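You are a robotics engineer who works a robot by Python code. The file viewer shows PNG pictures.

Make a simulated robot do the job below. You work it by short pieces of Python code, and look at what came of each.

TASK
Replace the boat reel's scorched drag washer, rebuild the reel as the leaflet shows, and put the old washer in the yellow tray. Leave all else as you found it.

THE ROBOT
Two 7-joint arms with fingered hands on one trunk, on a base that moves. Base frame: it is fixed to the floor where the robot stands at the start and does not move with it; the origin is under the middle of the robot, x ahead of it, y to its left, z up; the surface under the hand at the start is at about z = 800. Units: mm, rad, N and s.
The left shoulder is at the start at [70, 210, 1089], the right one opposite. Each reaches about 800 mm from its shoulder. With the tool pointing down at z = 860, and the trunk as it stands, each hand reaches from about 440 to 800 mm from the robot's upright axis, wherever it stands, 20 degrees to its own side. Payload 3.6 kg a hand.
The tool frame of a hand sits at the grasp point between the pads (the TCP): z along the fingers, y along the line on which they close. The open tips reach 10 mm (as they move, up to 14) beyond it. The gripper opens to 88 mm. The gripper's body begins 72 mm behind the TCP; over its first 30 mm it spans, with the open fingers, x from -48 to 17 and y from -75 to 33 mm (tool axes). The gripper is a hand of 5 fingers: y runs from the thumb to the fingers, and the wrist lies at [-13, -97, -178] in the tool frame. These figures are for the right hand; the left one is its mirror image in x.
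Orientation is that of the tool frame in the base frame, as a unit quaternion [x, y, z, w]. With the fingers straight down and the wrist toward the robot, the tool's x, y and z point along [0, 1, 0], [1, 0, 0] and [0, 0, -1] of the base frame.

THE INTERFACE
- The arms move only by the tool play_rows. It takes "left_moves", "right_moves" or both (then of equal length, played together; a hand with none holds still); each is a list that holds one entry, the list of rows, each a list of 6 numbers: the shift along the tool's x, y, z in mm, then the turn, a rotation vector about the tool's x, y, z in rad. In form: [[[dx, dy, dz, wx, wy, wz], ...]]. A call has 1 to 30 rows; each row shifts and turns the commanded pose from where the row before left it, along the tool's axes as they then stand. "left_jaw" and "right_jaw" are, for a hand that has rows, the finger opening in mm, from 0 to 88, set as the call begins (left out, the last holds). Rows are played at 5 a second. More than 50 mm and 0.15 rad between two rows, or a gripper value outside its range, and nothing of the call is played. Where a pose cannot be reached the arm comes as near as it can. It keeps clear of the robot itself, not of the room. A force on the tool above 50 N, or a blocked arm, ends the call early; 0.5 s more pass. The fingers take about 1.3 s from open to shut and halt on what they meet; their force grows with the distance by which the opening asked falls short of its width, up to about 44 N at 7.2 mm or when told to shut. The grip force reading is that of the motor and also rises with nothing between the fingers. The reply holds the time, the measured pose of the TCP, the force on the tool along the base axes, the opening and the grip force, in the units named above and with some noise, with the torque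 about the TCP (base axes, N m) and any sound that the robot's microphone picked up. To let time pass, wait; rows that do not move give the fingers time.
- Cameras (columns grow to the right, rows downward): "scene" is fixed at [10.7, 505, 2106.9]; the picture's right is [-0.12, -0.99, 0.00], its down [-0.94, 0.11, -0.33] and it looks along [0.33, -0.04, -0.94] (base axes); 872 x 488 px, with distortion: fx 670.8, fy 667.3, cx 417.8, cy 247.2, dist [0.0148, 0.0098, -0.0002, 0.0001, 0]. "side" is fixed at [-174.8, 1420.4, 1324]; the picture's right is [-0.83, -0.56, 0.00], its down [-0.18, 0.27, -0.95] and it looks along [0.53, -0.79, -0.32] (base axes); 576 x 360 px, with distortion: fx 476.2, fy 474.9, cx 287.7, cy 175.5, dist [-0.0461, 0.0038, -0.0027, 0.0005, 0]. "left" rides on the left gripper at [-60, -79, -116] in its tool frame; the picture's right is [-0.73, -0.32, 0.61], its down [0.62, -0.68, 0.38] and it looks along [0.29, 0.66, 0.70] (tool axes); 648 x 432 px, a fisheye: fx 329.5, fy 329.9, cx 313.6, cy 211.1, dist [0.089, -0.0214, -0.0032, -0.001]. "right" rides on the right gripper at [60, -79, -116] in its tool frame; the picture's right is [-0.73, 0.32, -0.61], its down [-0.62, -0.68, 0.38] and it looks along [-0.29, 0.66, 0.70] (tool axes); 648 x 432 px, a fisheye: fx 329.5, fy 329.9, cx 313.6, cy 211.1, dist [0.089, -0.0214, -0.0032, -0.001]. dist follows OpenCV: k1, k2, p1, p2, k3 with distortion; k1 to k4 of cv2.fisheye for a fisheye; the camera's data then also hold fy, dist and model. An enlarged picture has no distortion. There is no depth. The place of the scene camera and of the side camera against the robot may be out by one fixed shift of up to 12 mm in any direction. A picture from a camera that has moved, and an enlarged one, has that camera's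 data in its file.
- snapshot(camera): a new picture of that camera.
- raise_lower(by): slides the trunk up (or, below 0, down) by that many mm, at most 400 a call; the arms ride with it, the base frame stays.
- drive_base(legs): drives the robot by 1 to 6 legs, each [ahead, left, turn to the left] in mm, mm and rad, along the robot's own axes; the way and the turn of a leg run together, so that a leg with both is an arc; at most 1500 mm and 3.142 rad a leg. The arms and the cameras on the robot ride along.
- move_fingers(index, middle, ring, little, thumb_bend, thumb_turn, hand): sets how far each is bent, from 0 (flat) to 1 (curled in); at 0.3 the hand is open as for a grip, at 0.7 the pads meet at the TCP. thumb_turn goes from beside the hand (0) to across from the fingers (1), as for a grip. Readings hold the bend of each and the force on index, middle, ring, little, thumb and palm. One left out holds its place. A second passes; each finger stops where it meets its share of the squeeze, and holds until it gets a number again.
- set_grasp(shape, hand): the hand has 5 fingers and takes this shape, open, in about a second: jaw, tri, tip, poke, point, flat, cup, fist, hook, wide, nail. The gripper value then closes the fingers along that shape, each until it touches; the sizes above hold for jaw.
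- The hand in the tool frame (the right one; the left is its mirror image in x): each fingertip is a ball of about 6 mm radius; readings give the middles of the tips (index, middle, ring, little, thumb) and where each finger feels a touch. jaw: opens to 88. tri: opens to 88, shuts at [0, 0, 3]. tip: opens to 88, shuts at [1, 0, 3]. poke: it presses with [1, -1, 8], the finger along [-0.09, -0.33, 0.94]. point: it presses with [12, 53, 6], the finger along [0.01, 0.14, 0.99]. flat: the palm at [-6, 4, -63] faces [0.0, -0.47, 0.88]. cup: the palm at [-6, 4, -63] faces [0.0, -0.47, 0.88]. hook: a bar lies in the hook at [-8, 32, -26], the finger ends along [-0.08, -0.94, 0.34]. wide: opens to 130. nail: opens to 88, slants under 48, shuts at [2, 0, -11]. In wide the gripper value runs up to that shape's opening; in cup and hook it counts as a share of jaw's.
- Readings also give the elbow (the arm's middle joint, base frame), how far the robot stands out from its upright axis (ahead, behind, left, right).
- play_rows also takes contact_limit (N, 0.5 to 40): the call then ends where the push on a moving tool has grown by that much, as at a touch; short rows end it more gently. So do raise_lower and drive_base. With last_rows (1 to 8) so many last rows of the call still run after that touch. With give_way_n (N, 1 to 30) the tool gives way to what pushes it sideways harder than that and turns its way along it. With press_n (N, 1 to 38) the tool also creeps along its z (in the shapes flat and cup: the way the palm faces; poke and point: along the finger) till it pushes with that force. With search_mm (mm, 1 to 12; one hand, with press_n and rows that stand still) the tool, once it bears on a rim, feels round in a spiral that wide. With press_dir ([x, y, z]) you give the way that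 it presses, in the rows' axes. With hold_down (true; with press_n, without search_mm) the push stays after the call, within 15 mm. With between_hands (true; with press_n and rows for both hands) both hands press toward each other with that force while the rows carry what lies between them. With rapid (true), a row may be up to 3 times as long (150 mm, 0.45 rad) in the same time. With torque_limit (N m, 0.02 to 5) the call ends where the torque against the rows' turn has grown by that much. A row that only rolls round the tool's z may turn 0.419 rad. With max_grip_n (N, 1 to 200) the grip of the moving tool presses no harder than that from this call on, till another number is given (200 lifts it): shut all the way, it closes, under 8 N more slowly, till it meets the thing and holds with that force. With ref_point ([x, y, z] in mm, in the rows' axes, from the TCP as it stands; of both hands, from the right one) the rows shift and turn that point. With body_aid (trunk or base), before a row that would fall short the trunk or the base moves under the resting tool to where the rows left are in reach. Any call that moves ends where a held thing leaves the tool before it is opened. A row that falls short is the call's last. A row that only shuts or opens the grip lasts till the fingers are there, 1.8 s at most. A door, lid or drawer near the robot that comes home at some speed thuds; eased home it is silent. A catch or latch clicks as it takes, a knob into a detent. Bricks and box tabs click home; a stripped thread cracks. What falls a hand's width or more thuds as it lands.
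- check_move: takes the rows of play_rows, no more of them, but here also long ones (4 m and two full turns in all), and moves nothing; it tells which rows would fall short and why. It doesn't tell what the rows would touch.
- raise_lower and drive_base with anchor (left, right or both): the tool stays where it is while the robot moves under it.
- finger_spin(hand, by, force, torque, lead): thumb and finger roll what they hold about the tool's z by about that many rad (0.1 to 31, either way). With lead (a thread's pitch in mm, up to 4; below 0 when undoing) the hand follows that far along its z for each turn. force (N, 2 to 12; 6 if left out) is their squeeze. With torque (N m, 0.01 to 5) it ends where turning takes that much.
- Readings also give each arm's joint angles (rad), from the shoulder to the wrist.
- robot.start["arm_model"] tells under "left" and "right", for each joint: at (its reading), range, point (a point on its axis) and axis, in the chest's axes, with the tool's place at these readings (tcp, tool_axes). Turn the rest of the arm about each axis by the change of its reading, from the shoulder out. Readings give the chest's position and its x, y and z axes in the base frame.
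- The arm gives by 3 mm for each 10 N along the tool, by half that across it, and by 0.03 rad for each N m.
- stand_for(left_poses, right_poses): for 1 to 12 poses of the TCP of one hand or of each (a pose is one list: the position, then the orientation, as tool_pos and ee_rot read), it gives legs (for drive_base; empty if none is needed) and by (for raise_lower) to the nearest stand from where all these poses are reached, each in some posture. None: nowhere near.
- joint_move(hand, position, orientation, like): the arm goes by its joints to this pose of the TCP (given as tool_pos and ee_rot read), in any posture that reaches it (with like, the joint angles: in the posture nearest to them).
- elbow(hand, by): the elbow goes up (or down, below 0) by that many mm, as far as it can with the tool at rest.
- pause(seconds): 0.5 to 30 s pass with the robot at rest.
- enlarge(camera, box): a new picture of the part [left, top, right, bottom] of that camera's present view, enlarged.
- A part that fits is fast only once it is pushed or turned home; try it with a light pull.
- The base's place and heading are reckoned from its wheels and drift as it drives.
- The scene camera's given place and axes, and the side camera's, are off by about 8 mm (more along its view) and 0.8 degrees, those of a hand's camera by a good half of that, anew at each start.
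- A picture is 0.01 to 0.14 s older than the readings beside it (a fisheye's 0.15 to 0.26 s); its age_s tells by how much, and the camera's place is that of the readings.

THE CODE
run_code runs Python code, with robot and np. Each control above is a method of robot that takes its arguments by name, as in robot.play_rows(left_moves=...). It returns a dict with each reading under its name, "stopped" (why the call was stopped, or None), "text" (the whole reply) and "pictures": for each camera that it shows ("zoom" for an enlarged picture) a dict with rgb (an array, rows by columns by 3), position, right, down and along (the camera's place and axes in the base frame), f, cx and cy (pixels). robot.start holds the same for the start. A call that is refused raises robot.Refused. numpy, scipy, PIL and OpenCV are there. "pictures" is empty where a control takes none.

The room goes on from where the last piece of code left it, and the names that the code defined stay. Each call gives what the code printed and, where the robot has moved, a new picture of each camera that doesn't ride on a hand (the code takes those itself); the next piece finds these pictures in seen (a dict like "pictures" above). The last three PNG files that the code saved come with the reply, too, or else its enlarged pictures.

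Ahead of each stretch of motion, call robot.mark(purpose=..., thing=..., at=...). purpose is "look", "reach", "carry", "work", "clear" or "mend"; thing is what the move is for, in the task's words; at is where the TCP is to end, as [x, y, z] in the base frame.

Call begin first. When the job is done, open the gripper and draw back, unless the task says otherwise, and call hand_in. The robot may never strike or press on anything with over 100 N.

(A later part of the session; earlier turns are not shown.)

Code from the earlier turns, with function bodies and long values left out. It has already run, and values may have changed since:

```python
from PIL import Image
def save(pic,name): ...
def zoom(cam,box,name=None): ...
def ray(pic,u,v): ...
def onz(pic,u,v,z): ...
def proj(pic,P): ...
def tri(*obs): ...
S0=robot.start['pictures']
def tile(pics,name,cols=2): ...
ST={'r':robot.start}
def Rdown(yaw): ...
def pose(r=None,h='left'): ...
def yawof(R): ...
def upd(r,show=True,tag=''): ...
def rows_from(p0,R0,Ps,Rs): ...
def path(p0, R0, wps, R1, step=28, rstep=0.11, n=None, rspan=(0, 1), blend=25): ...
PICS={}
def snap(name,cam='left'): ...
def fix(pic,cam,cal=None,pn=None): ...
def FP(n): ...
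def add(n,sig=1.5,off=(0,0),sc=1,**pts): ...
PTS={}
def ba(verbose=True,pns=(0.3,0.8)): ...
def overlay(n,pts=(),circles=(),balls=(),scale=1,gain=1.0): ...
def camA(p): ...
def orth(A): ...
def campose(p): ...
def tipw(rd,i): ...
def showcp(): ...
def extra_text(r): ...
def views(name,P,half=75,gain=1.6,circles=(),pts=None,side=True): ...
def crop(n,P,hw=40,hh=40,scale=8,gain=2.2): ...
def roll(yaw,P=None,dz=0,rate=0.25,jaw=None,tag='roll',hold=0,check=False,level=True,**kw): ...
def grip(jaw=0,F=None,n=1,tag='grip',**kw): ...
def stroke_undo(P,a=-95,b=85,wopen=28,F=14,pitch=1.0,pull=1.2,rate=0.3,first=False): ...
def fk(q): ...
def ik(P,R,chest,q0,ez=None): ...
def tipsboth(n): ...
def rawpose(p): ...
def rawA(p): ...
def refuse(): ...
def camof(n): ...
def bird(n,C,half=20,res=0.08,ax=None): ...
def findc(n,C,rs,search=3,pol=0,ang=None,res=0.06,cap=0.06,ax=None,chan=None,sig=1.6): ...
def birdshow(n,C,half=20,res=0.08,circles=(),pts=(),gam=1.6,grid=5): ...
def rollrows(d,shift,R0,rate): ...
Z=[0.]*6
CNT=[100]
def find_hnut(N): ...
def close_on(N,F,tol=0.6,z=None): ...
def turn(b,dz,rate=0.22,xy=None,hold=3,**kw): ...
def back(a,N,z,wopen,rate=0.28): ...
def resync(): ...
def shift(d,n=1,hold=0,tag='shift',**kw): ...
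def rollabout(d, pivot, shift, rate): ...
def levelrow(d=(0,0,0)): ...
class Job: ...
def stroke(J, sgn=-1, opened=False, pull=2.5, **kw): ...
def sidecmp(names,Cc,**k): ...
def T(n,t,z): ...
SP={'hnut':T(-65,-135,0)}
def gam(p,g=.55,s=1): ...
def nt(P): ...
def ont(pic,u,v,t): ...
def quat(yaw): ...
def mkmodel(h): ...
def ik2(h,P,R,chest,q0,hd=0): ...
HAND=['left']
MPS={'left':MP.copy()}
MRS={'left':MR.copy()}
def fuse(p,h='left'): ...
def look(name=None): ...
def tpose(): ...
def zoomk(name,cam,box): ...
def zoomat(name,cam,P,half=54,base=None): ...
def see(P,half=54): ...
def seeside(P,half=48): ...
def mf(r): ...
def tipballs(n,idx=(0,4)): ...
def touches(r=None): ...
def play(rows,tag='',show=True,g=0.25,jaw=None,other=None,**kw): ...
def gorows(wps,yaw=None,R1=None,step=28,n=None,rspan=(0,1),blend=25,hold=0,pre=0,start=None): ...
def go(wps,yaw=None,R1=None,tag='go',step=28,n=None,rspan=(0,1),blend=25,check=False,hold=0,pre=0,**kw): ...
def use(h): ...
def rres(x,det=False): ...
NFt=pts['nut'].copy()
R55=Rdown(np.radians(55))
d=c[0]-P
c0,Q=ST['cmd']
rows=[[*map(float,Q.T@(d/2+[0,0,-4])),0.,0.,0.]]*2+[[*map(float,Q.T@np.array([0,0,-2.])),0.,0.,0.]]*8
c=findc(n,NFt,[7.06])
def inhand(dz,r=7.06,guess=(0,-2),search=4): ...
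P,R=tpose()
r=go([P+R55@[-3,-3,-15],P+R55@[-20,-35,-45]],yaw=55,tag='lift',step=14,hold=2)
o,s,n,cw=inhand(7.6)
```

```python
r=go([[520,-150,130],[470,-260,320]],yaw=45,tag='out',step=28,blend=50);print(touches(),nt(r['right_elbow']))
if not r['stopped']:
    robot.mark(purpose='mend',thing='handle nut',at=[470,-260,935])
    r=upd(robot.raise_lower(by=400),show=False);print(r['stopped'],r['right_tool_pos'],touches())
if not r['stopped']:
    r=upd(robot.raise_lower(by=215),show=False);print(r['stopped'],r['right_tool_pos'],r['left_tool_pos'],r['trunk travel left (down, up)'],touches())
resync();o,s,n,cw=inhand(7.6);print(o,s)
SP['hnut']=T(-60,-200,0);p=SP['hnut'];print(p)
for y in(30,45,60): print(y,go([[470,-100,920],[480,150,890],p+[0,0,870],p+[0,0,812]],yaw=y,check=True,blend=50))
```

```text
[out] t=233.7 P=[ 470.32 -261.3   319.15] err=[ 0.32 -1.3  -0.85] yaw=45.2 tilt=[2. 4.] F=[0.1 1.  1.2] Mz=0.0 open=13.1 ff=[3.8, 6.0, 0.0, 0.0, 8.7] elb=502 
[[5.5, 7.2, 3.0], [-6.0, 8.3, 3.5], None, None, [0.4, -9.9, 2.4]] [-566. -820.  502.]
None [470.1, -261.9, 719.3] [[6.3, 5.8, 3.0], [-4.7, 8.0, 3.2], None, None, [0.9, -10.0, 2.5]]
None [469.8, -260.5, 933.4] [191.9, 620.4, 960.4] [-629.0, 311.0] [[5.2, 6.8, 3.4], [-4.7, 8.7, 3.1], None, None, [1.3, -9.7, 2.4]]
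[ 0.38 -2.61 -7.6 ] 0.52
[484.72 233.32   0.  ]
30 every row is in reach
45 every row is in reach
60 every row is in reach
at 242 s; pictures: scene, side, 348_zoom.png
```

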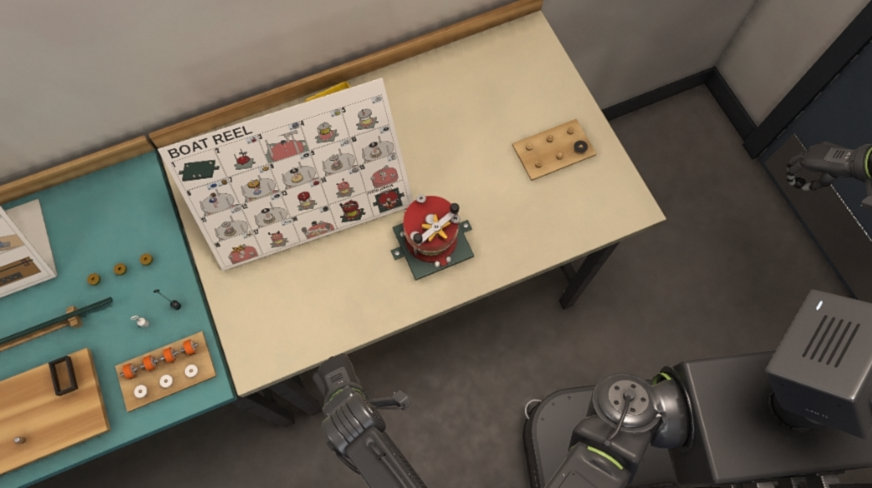

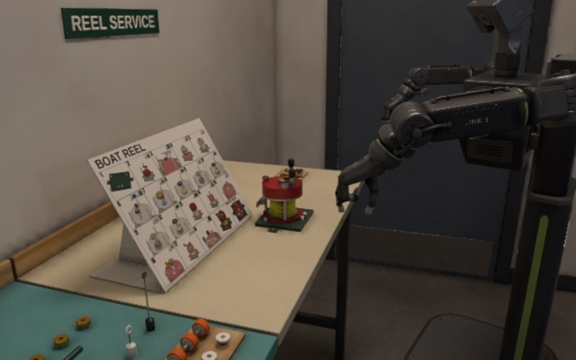

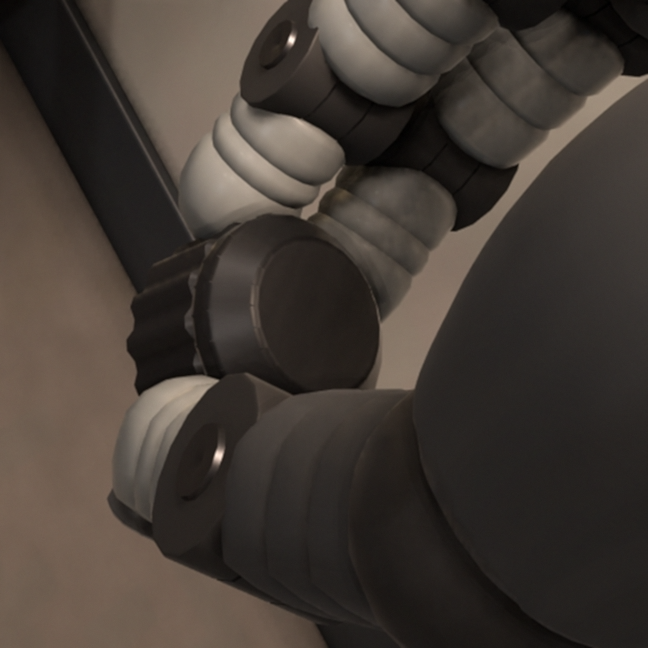

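```python
def touchdown(maxd,lim=1.5,stepmm=1.5,tag='touch',**kw):
    n=int(np.ceil(maxd/stepmm));return shift([0,0,-maxd],n=n,tag=tag,contact_limit=lim,**kw)
robot.mark(purpose='carry',thing='handle nut',at=[484.7,233.3,812])
r=go([[470,-100,915],[480,150,885],p+[0,0,865],p+[0,0,823]],yaw=45,tag='carry',blend=50,step=32);print(touches())
if not r['stopped']:
    r=touchdown(18);print(touches())
    o,s,n,cw=inhand(7.6);print(o,s,cw)
    Image.fromarray(overlay(n,circles=[(cw,7.06)],gain=1.8)).save('a.png')
```

```text
[carry] t=248.0 P=[486.19 232.21 823.03] err=[ 1.47 -1.11  0.03] yaw=44.8 tilt=[-3. -1.] F=[0.5 0.3 0. ] Mz=0.01 open=12.4 ff=[4.3, 5.4, 0.0, 0.0, 8.1] elb=1034 
[[5.1, 7.7, 3.1], [-4.7, 8.8, 3.1], None, None, [-0.6, -9.5, 3.1]]
[touch] t=250.8 P=[484.62 233.9  809.83] err=[-0.47  0.86  4.82] yaw=44.8 tilt=[-4. -1.] F=[-0.3 -0.4 -0.7] Mz=0.01 open=11.5 ff=[4.8, 4.4, 0.0, 0.0, 8.2] elb=1018 ["stopped in row 11 (right hand): the force on the tool changed by as much as was asked; the commanded pose now lies on the row's line, as far along as the tool got"]
[[4.8, 6.8, 3.1], [-6.0, 9.1, 3.0], None, None, [1.2, -9.6, 2.5]]
[ 0.17 -1.97 -7.6 ] 0.61 [483.13 232.65 817.44]
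at 251 s; pictures: scene, side, a.png
```

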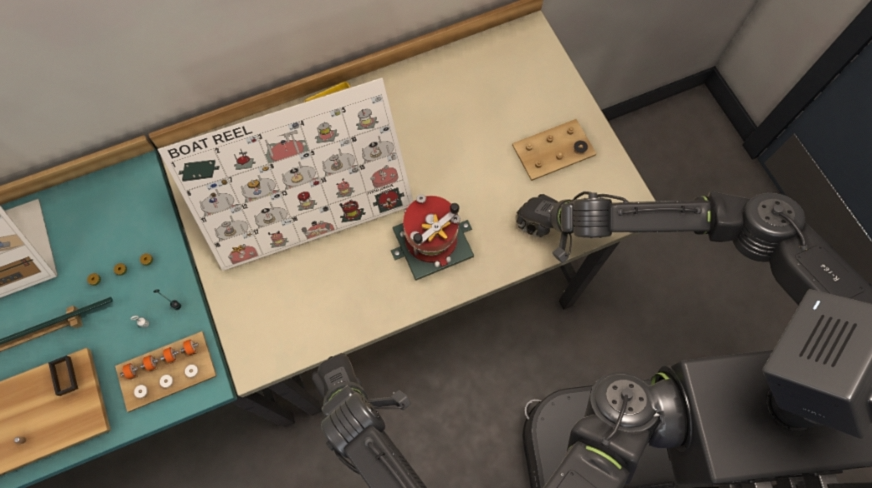

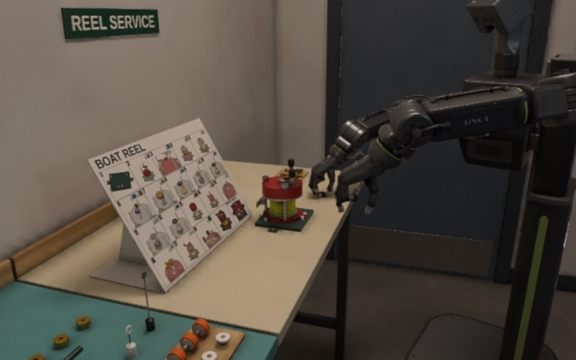

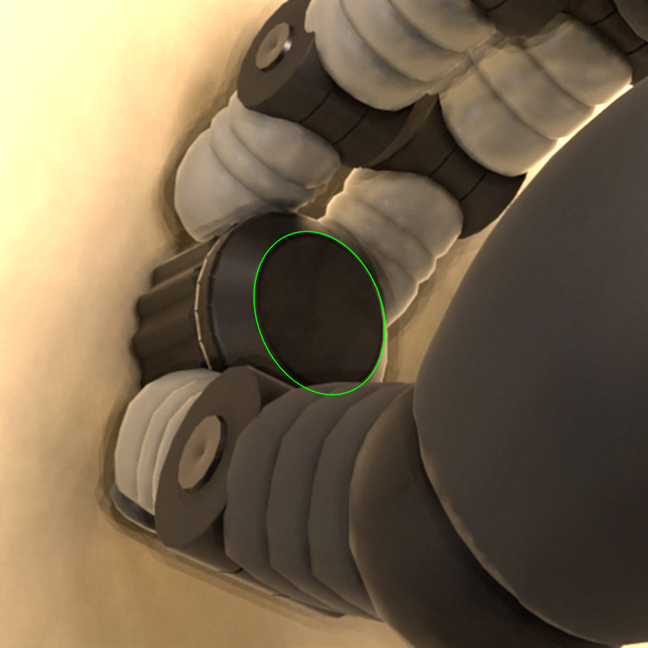

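```python
SP['hnut']=cw.copy()
def fakecam(P,R,h='right'):
    q=dict(S0[h]);q['position']=np.array(P)+R@MPS[h];q['right'],q['down'],q['along']=(R@MRS[h]).T;return q
for P,y in[([440,-110,980],75),([440,-110,980],90),([430,-60,1020],85),([420,-80,1050],80),([430,-80,1050],60)]:
    q=fakecam(P,Rdown(np.radians(y)));print(P,y,proj(q,[[463,435,920],PTS['pg4'],SP['hnut']]).round().tolist(),go([p+[0,0,870],P],yaw=y,check=True))
add('S4',sig=1.2,off=(648-112,648),rtab=(1107,848),ltab=(803,970),pinR=(1032,996),pinL=(981,1018))
HAND[0]='left';ba(verbose=False,pns=(0.6,1.3)) if False else None;HAND[0]='right'
q=FP('S4');o4=np.array([648-112,648])
for k,uv in dict(rtab=(1107,848),ltab=(803,970),pinR=(1032,996),pinL=(981,1018)).items(): print(k,onz(q,*(uv-o4),PTS[k][2])-PTS[k])
print('lknob',onz(q,*((895,901)-o4),961.6),'rknob',onz(q,*((1058,766)-o4),961.6),'stud',onz(q,*((978,847)-o4),945))
for k,uv in dict(f=(910,728),r=(1062,818)).items(): print(k,onz(q,*(uv-o4),921.4))
```

```text
[440, -110, 980] 75 [[342.0, -10.0], [376.0, 187.0], [299.0, 95.0]] every row is in reach
[440, -110, 980] 90 [[399.0, 45.0], [403.0, 237.0], [342.0, 136.0]] every row is in reach
[430, -60, 1020] 85 [[366.0, 53.0], [375.0, 259.0], [309.0, 159.0]] every row is in reach
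[420, -80, 1050] 80 [[343.0, 46.0], [361.0, 241.0], [294.0, 152.0]] every row is in reach
[430, -80, 1050] 60 [[256.0, -17.0], [320.0, 182.0], [230.0, 109.0]] every row is in reach
rtab [-0.45  0.5   0.  ]
ltab [-0.43 -0.42  0.  ]
pinR [ 0.01 -0.32  0.  ]
pinL [-0.79  0.11  0.  ]
lknob [437.06 474.45 961.6 ] rknob [488.8  398.82 961.6 ] stud [463.2 436.1 945. ]
f [532.24 456.95 921.4 ]
r [481.35 396.75 921.4 ]
at 251 s; pictures: scene, side
```

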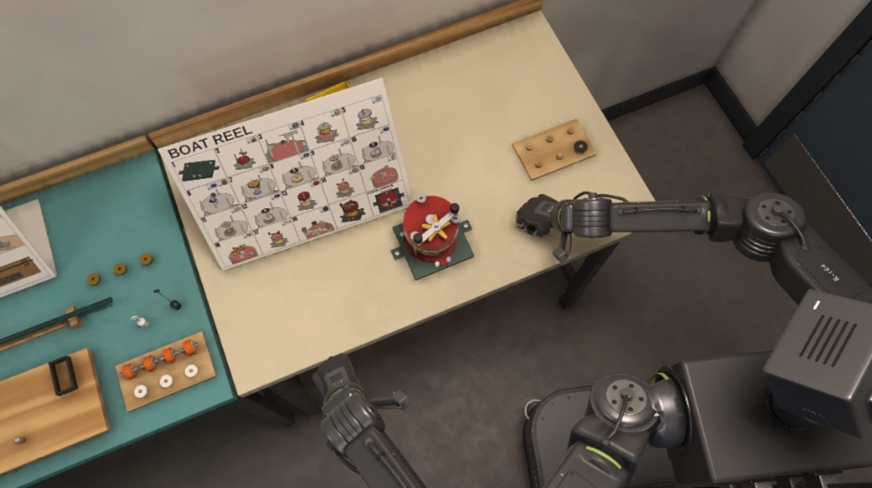

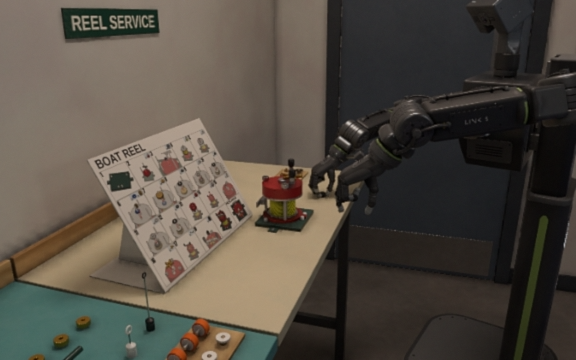

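```python
robot.mark(purpose='clear',thing='handle nut',at=[420,-80,1050])
P,R=tpose()
r=go([P+[0,0,70],[420,-80,1050]],yaw=80,tag='park',pre=1,jaw=32,rspan=(.2,1),step=36,blend=40)
use('left')
robot.mark(purpose='reach',thing='handle',at=[437.3,474.5,985])
r=upd(robot.set_grasp(shape='tri',hand='left'),show=False);print(r['left_fingertips'],r['left_opening']);resync()
KL=np.array([437.3,474.5,961.6])
r=go([[330,540,1010],KL+[-15,5,45],KL+[0,0,22]],yaw=34.3,tag='over knob',jaw=32,hold=2,blend=40,step=32);print(r['left_fingertips'],r['left_joint angles'])
n=see(KL,half=54);c=findc(n,KL,np.arange(6,7.4,.2));print(c);P,R=tpose();print(R.T@(c[0]-P))
n2=see([463,436,937],half=54);n3=see([489,399,961.6],half=54);c3=findc(n3,[489,399,961.6],np.arange(6,7.4,.2));print(c3)
ns=seeside([463,436,940])
tile([overlay(n,circles=[(c[0],c[1])],balls=tipballs(n,(0,1,4)),gain=2),overlay(n2,gain=1.3),overlay(n3,circles=[(c3[0],c3[1])],gain=2),gam(PICS[ns],.6,1.8)[:,190:838]],'a.png')
```

```text
[park] t=256.0 P=[ 421.63  -80.11 1051.63] err=[ 1.63 -0.11  1.63] yaw=79.9 tilt=[0. 3.] F=[0.3 0.1 0.2] Mz=-0.01 open=31.0 ff=[0.0, 0.0, 0.1, 0.0, 0.0] elb=1131 
[[-6.4, 47.3, 3.3], [8.5, 46.0, 4.0], [20.8, -6.2, -47.2], [29.7, -7.4, -52.0], [0.2, -49.6, 0.7]] 80.5
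[over knob] t=260.3 P=[437.67 475.91 984.46] err=[0.37 1.41 0.86] yaw=34.1 tilt=[ 1. -1.] F=[ 0.33 -0.1  -0.11] Mz=0.0 open=31.1 ff=[0.0, 0.0, 0.0, 0.0, 0.0] elb=1249 
[[-7.0, 21.8, 2.7], [8.3, 22.4, 3.6], [20.8, -6.2, -47.2], [29.7, -7.4, -52.0], [-0.6, -23.2, 3.0]] [0.166, 2.115, -0.323, 2.044, 1.381, -0.88, 1.182]
(array([437.71, 473.2 , 961.6 ]), np.float64(6.74), 0.72)
[-2.22 -1.5  22.86]
(array([489.65, 397.03, 961.6 ]), np.float64(6.8), 0.72)
at 260 s; pictures: scene, side, a.png
```

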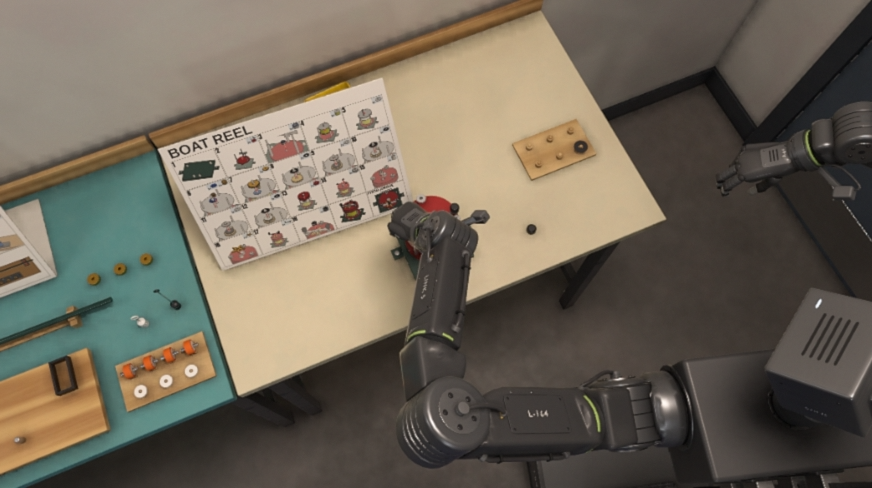

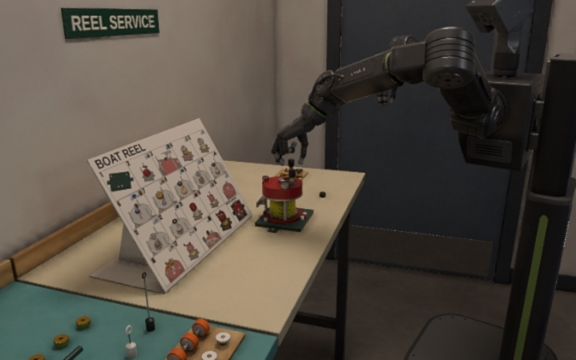

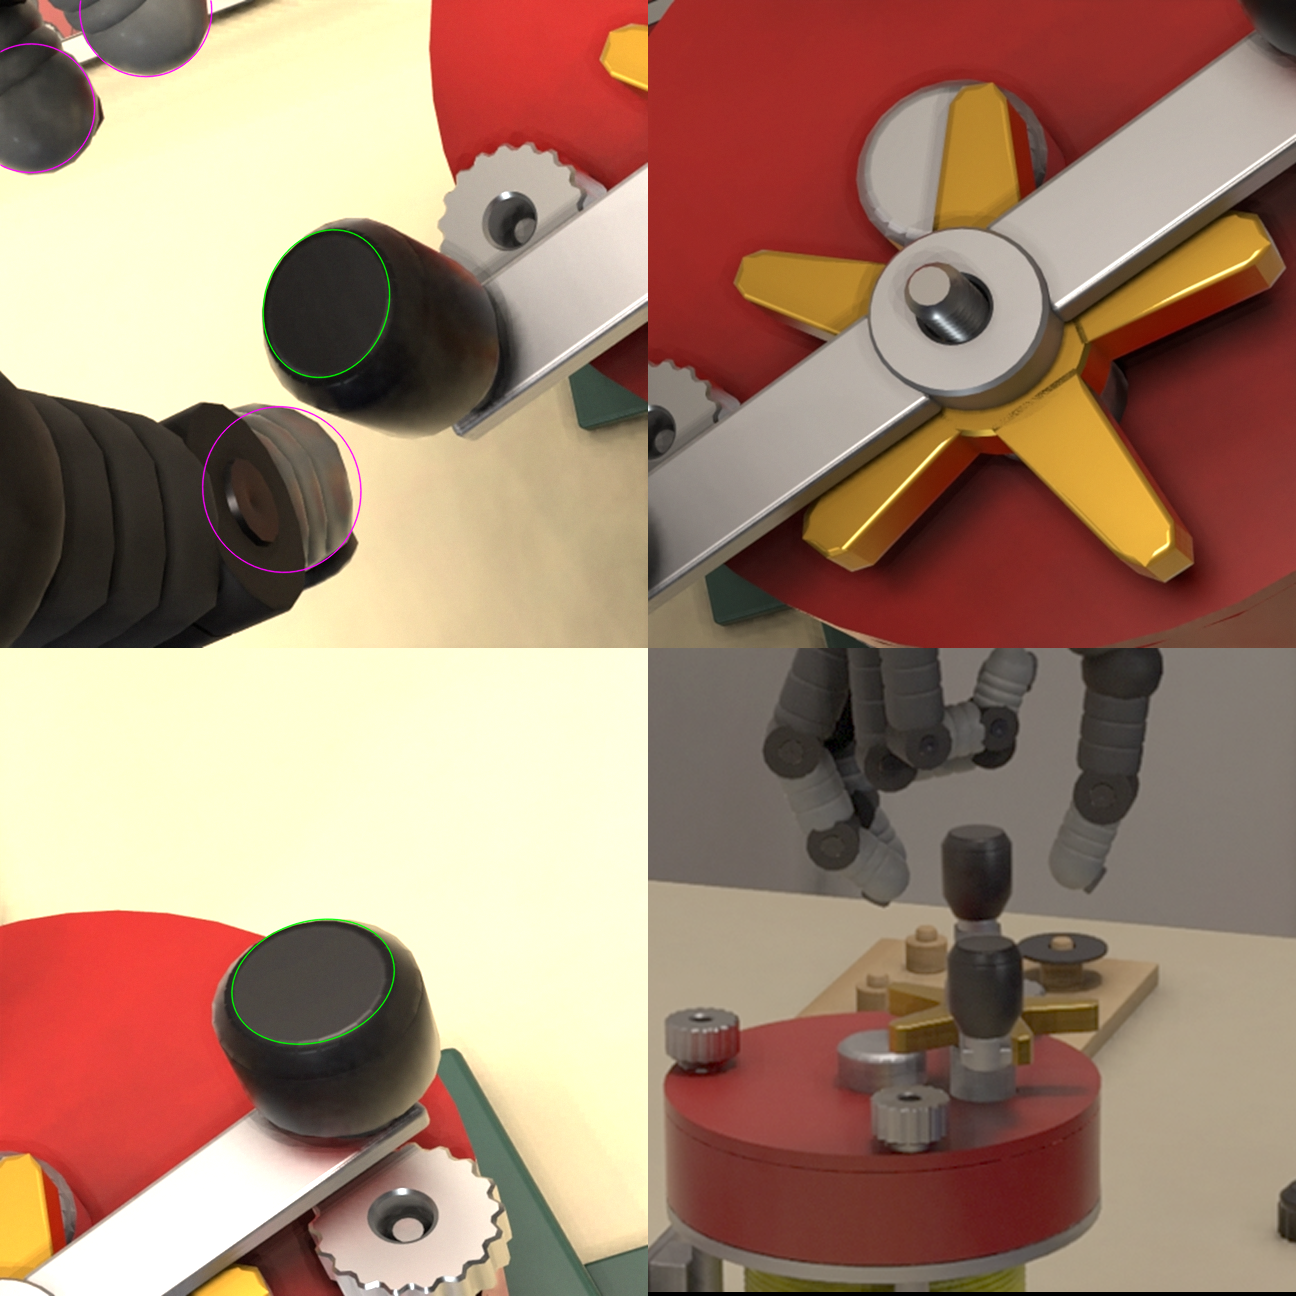

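```python
NH2=n2;KL=c[0].copy()
def down_to(target,yaw=None,off=(0,0),n=5,tag='down',hold=1,**kw):
    # bring the measured TCP to target; off is where the thing should end up in the tool frame
    P,R=tpose();c,Q=ST['cmd'];R1=Rdown(np.radians(yaw)) if yaw is not None else Rdown(yawof(Q))
    tg=np.array(target,float)-R1@[off[0],off[1],0]+0.7*(c-P)
    w=tg.copy();w[2]=(c[2]+tg[2])/2
    return go([w,tg],R1=R1,n=n,tag=tag,hold=hold,blend=8,**kw)
robot.mark(purpose='reach',thing='handle',at=[437.7,473.2,955.3])
r=down_to([KL[0],KL[1],955.3],yaw=34.3,off=(0.4,-1.5),hold=2)
o,s,n,cw=inhand(961.6-tpose()[0][2],r=6.75);print(o,s)
if abs(o[0]-.4)<1.6 and abs(o[1]+1.5)<2.5:
    r=play([Z,Z,Z],tag='close',jaw=0,max_grip_n=12,g=0);print(touches())
o,s,n,cw=inhand(961.6-tpose()[0][2],r=6.75);print(o,s)
n2=see([463,436,937],half=54);ns=seeside([463,436,940])
tile([overlay(n,circles=[(cw,6.75)],gain=2),overlay(n2,gain=1.3),gam(PICS[ns],.6,1.8)[:,190:838]],'a.png',cols=3)
```

```text
[down] t=261.8 P=[439.35 472.39 954.68] err=[ 0.38 -0.59 -0.17] yaw=34.2 tilt=[ 2. -2.] F=[-0.31 -0.31 -0.09] Mz=-0.03 open=31.1 ff=[0.0, 0.0, 0.0, 0.0, 0.0] elb=1236 
[ 0.71 -2.24 -6.93] 0.67
[close] t=263.7 P=[439.41 472.41 954.59] err=[ 0.34 -0.42 -0.21] yaw=34.2 tilt=[ 2. -2.] F=[ 0.07 -0.13 -0.02] Mz=-0.03 open=8.8 ff=[2.9, 6.2, 0.1, 0.1, 8.3] elb=1236 
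[[-4.2, 4.6, 2.5], [6.0, 7.2, 4.4], None, None, [0.3, -10.0, 2.4]]
[ 2.34 -1.26 -7.01] 0.52
at 264 s; pictures: scene, side, a.png
```

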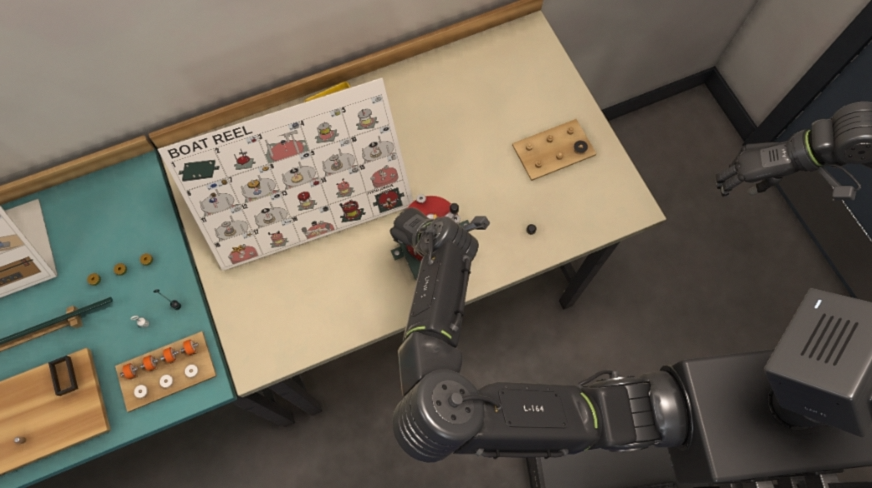

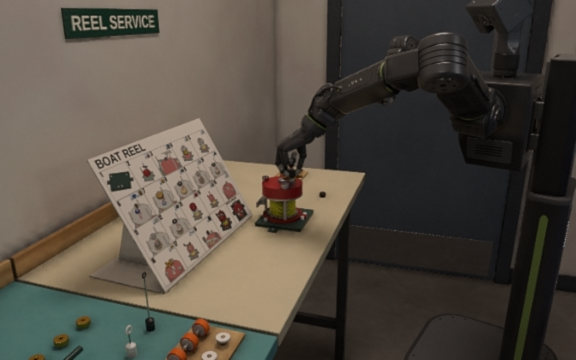

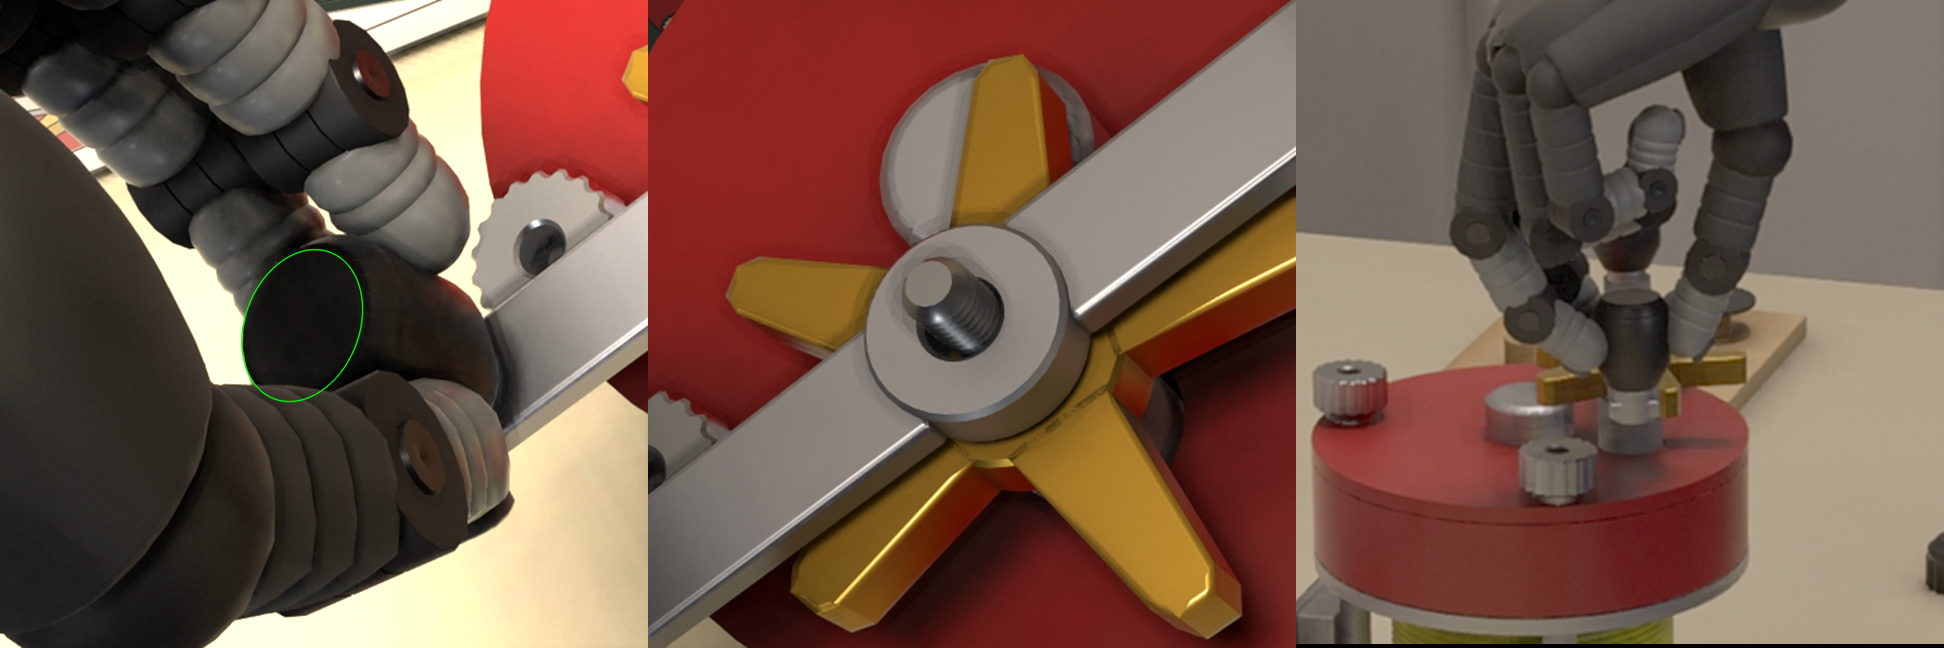

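```python
NH3=n2
robot.mark(purpose='carry',thing='handle',at=[439.4,472.4,980])
r=shift([0,0,25],n=8,hold=2,tag='lift',contact_limit=4);print(touches())
P,R=tpose();n2=see(P+R@[-46,-2,17],half=100);ns=seeside([463,436,955]);CNT[0]+=1;nr='R%d'%CNT[0];zoomat(nr,'right',[463,436,955],half=54)
tile([overlay(n2,gain=1.3),gam(PICS[ns],.6,1.8)[:,190:838],gam(PICS[nr],.7)],'a.png',cols=3)
```

```text
[lift] t=265.3 P=[438.88 472.13 966.22] err=[ -0.19  -0.7  -13.59] yaw=34.2 tilt=[2. 0.] F=[ 1.3 -0.3 -2.3] Mz=0.03 open=5.3 ff=[4.2, 8.0, 0.0, 0.0, 9.1] elb=1239 ["stopped in row 6 (left hand): the force on the tool changed by as much as was asked; the commanded pose now lies on the row's line, as far along as the tool got"]
[[-6.7, 5.5, 3.5], [4.7, 7.8, 9.3], None, None, [-0.3, -7.8, 1.8]]
at 265 s; pictures: scene, side, a.png
```

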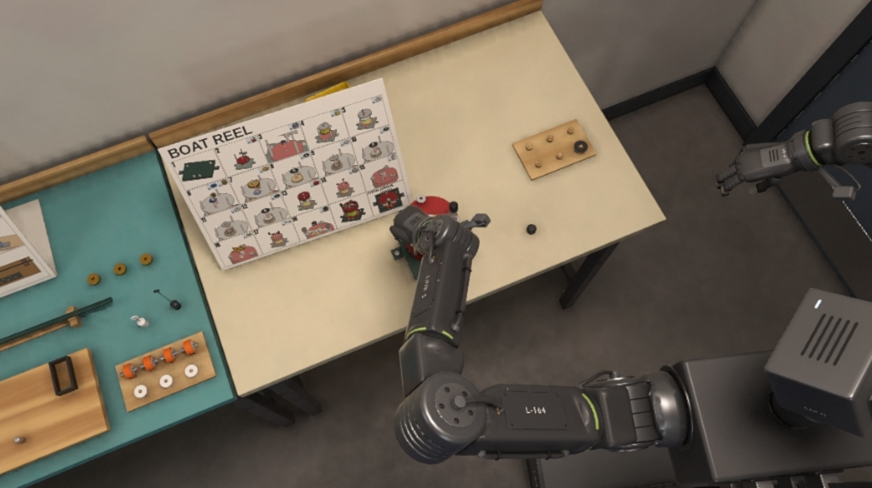

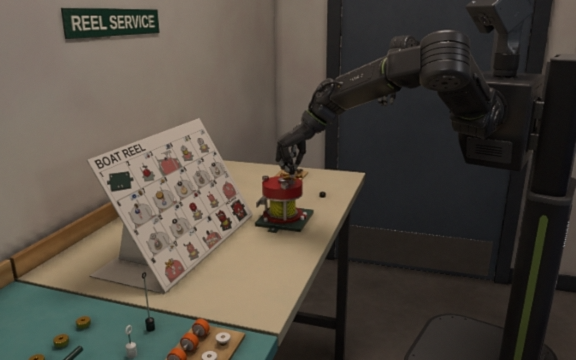

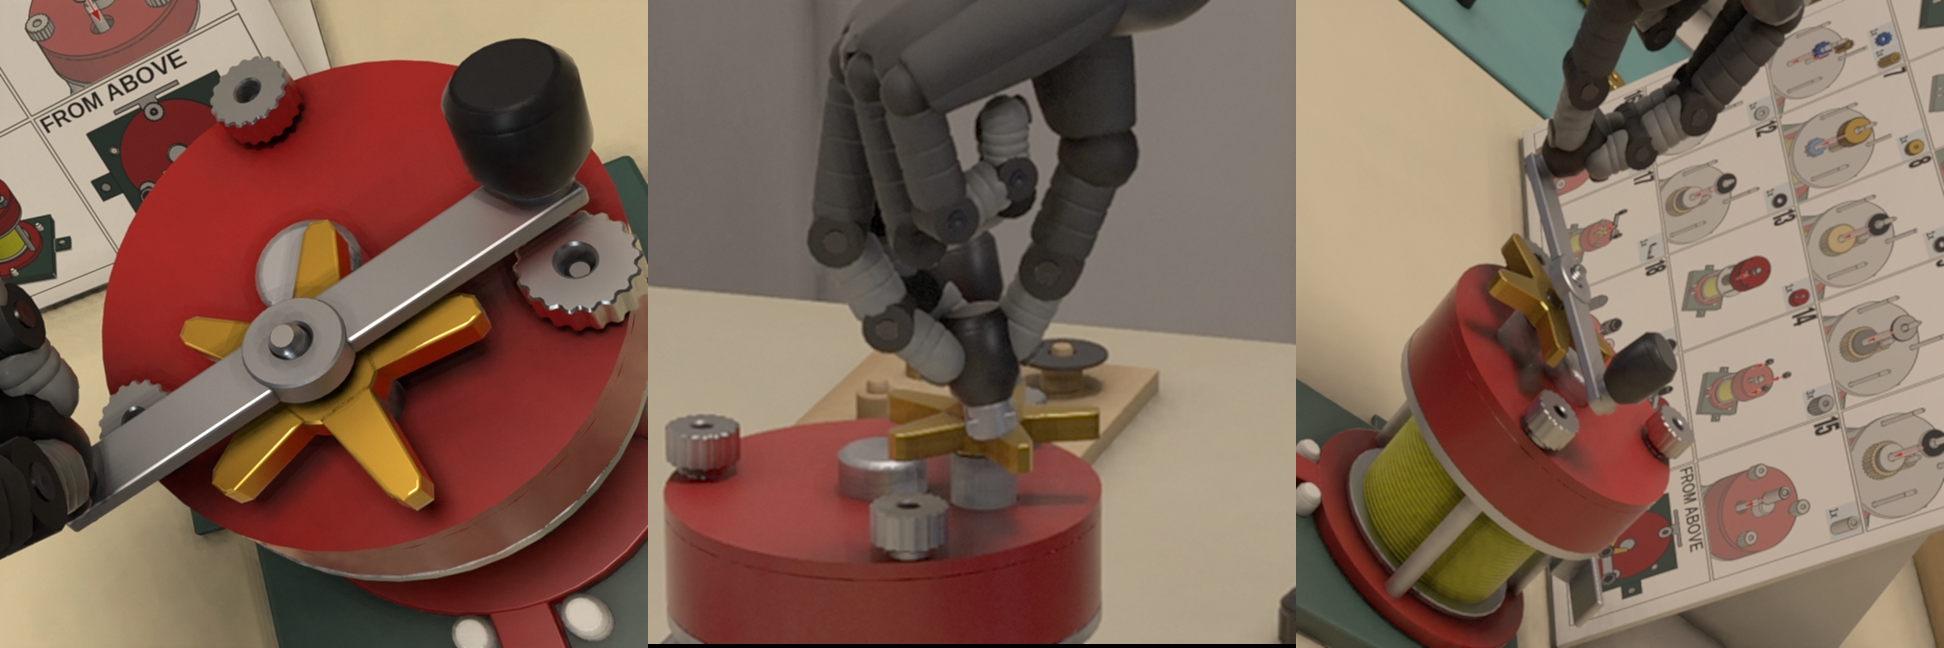

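```python
robot.mark(purpose='mend',thing='handle',at=[439.3,472.4,957])
r=shift([0.4,0.3,-9],n=4,hold=0,tag='lower',contact_limit=5);print(touches())
P,R=tpose()
r=go([P+[0,0,25]],tag='release',pre=1,jaw=32,hold=2,n=3)
P,R=tpose();n2=see([463,436,940],half=110);ns=seeside([463,436,955])
tile([overlay(n2,gain=1.3),gam(PICS[ns],.6,1.8)[:,190:838]],'a.png',cols=2)
```

```text
[lower] t=267.4 P=[440.39 473.77 956.87] err=[ 1.1   1.34 -0.35] yaw=34.1 tilt=[ 3. -2.] F=[0.7 0.4 0.8] Mz=0.03 open=1.4 ff=[6.9, 10.8, 0.0, 0.1, 7.9] elb=1236 
[[-4.8, 3.0, 8.3], [8.2, 11.3, 10.7], None, None, [2.1, -3.5, 5.9]]
[release] t=269.5 P=[440.91 474.77 981.83] err=[ 0.52  1.   -0.04] yaw=34.1 tilt=[ 2. -1.] F=[ 0.11  0.11 -0.24] Mz=0.01 open=31.6 ff=[0.1, 0.1, 0.1, 0.1, 0.0] elb=1244
at 270 s; pictures: scene, side, a.png
```

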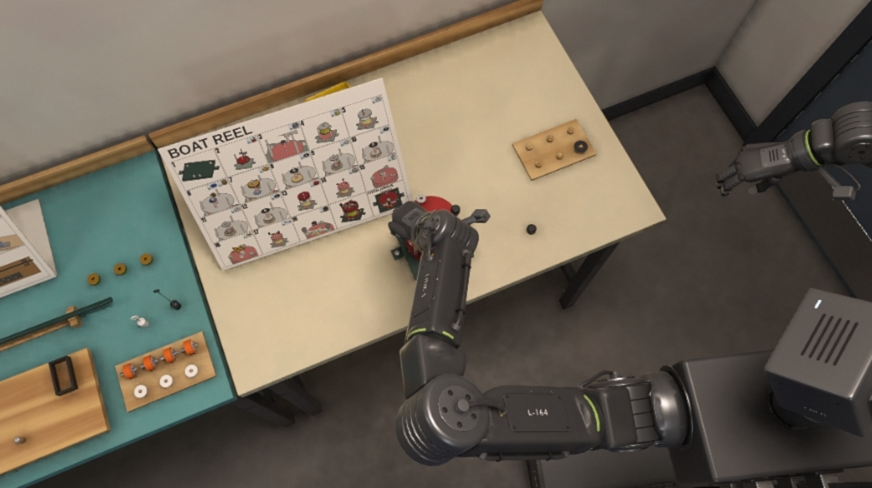

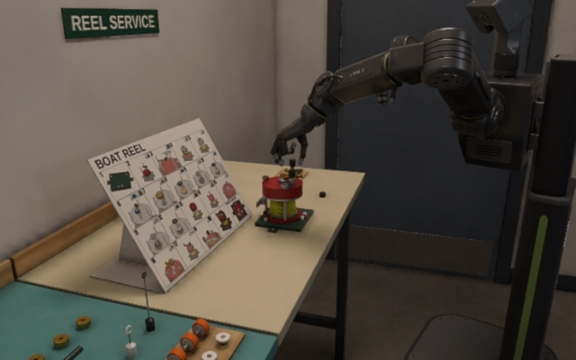

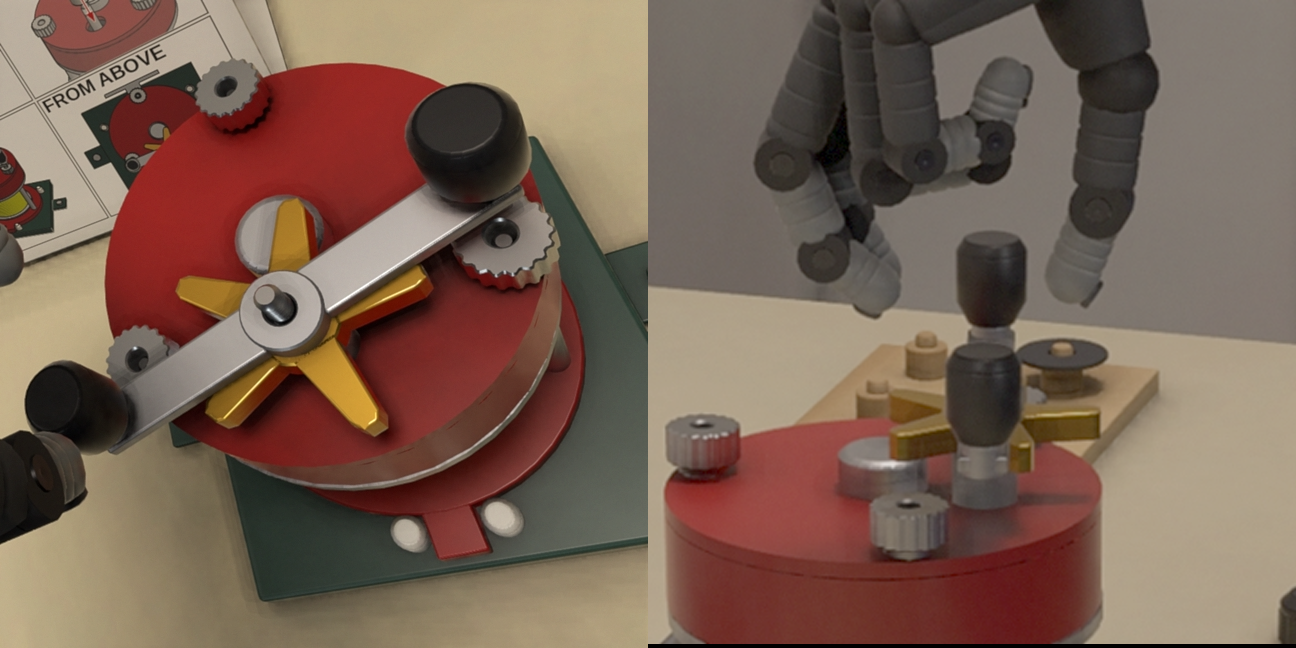

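```python
def knobs(gl,gr):
    out=[]
    for g in(gl,gr):
        n=see(g,half=54);c=findc(n,g,[6.75],search=4);out.append((c[0],c[2],n))
    return out
K=knobs([438,474,961.6],[488,396,961.6]);print(K)
kl,kr=K[0][0],K[1][0];mid=(kl+kr)/2;yh=np.degrees(np.arctan2(*(kr-kl)[1::-1]));print(mid,yh,np.linalg.norm(kr-kl))
robot.mark(purpose='reach',thing='handle',at=[float(mid[0]),float(mid[1]),975])
r=upd(robot.set_grasp(shape='wide',hand='left'),show=False);print(r['left_fingertips'],r['left_opening']);resync()
print(go([[mid[0],mid[1],975]],yaw=yh,check=True))
r=go([[mid[0]-5,mid[1]+8,992],[mid[0],mid[1],975]],yaw=yh,jaw=122,tag='over handle',hold=2,rspan=(0,.9));print(r['left_fingertips'],r['left_joint angles'])
save(PICS['Lcur'],'b.png')
P,R=tpose();a=see(kl+[0,0,5],half=80);b=see(kr+[0,0,5],half=80);ns=seeside([463,436,975],half=60)
tile([overlay(a,balls=tipballs(a,range(5)),gain=1.8),overlay(b,balls=tipballs(b,range(5)),gain=1.8),gam(PICS[ns],.6,1.8)[:,190:838]],'a.png',cols=3)
```

```text
[(array([437.98, 475.39, 961.6 ]), 0.72, 'L140'), (array([487.02, 396.58, 961.6 ]), 0.69, 'L141')]
[462.5  435.98 961.6 ] -58.10976719954793 92.82716981573874
[[-4.9, 69.8, -12.5], [9.0, 69.0, -9.6], [24.7, 64.8, -9.7], [40.2, 57.8, -24.2], [0.9, -70.1, -11.5]] 127.3
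every row is in reach
[over handle] t=275.4 P=[462.04 434.92 974.45] err=[-0.46 -1.06 -0.55] yaw=-57.8 tilt=[0. 1.] F=[-0.22  0.11 -0.17] Mz=-0.06 open=120.5 ff=[0.0, 0.0, 0.0, 0.0, 0.1] elb=1164 
[[-4.1, 66.6, -9.0], [8.9, 67.1, -8.3], [22.8, 66.3, -11.1], [38.0, 63.7, -29.4], [-1.0, -66.7, -8.6]] [-0.377, 1.826, 0.319, 1.525, 2.375, -1.178, -1.107]
at 275 s; pictures: scene, side, b.png, a.png
```

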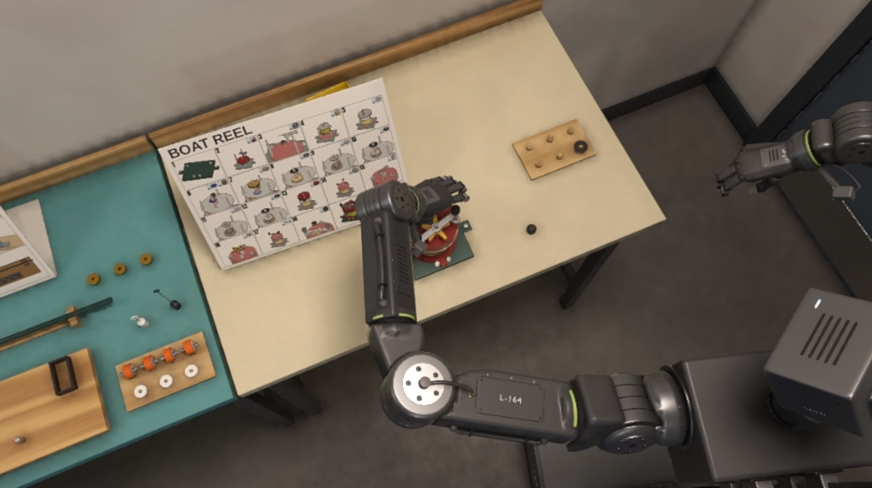

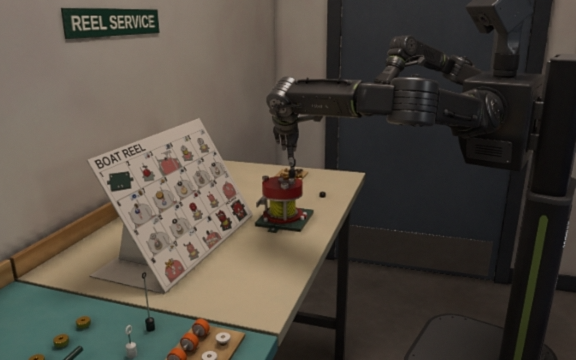

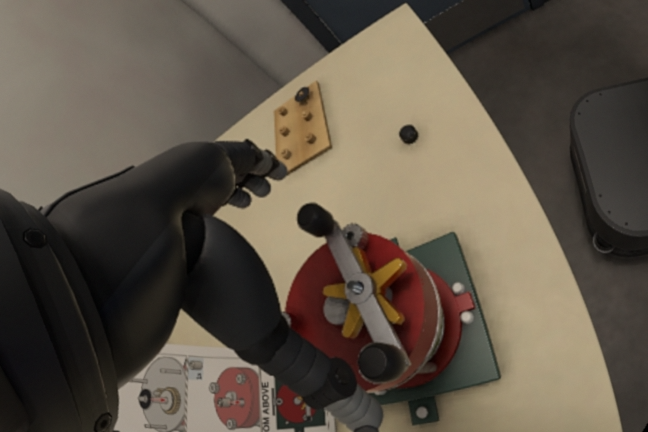

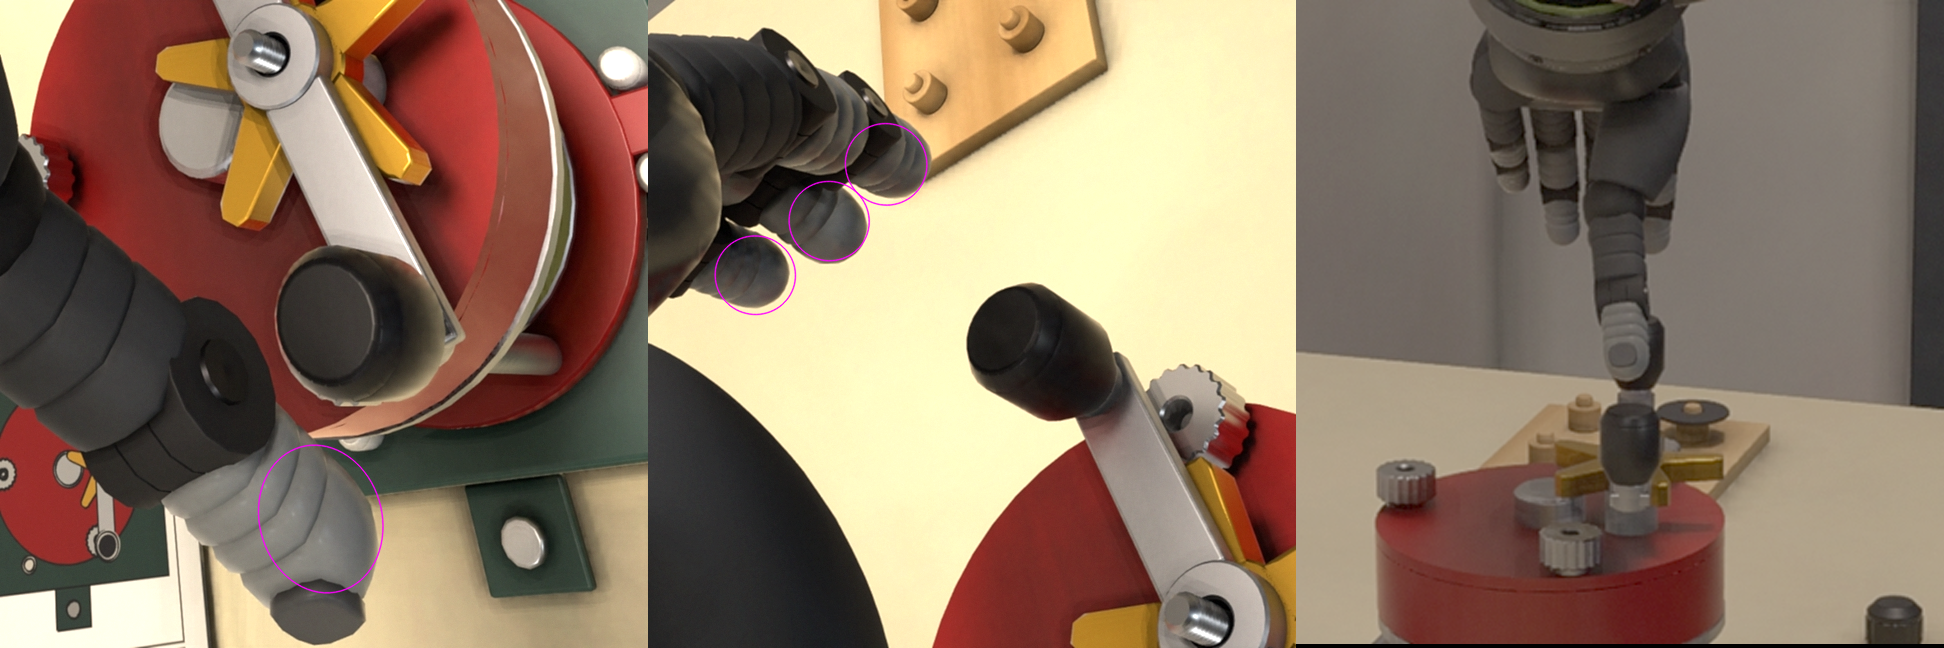

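```python
K=knobs(kl,kr);kl,kr=K[0][0],K[1][0];print(K)
mid=(kl+kr)/2;yh=np.degrees(np.arctan2(*(kr-kl)[1::-1]));print(mid,yh)
robot.mark(purpose='reach',thing='handle',at=[float(mid[0]),float(mid[1]),950])
r=down_to([mid[0],mid[1],950],yaw=yh-1.7,off=(1.0,0.5),hold=2,jaw=117);print(r['left_fingertips'])
K=knobs(kl,kr);P,R=tpose();print([(R.T@(k[0]-P),k[1]) for k in K])
ns=seeside([463,436,965],half=48)
tile([overlay(K[0][2],balls=tipballs(K[0][2],range(5)),circles=[(K[0][0],6.75)],gain=1.8),overlay(K[1][2],balls=tipballs(K[1][2],range(5)),circles=[(K[1][0],6.75)],gain=1.8),gam(PICS[ns],.6,1.8)[:,190:838]],'a.png',cols=3)
```

```text
[(array([437.16, 474.1 , 961.6 ]), 0.72, 'L145'), (array([486.8 , 395.42, 961.6 ]), 0.67, 'L146')]
[461.98 434.76 961.6 ] -57.74913285349884
[down] t=276.9 P=[461.97 434.84 949.53] err=[ 0.86 -0.4  -0.76] yaw=-59.3 tilt=[-4. -0.] F=[-0.21 -0.22 -0.73] Mz=0.01 open=118.8 ff=[0.0, 0.1, 0.0, 0.0, 0.1] elb=1154 
[[-5.0, 64.8, -6.8], [9.0, 64.1, -6.4], [22.9, 65.1, -9.1], [37.4, 61.0, -26.5], [-0.2, -66.4, -8.5]]
[(array([ -1.33, -45.46, -11.98]), 0.47), (array([  3.17,  45.63, -12.16]), 0.57)]
at 277 s; pictures: scene, side, a.png
```

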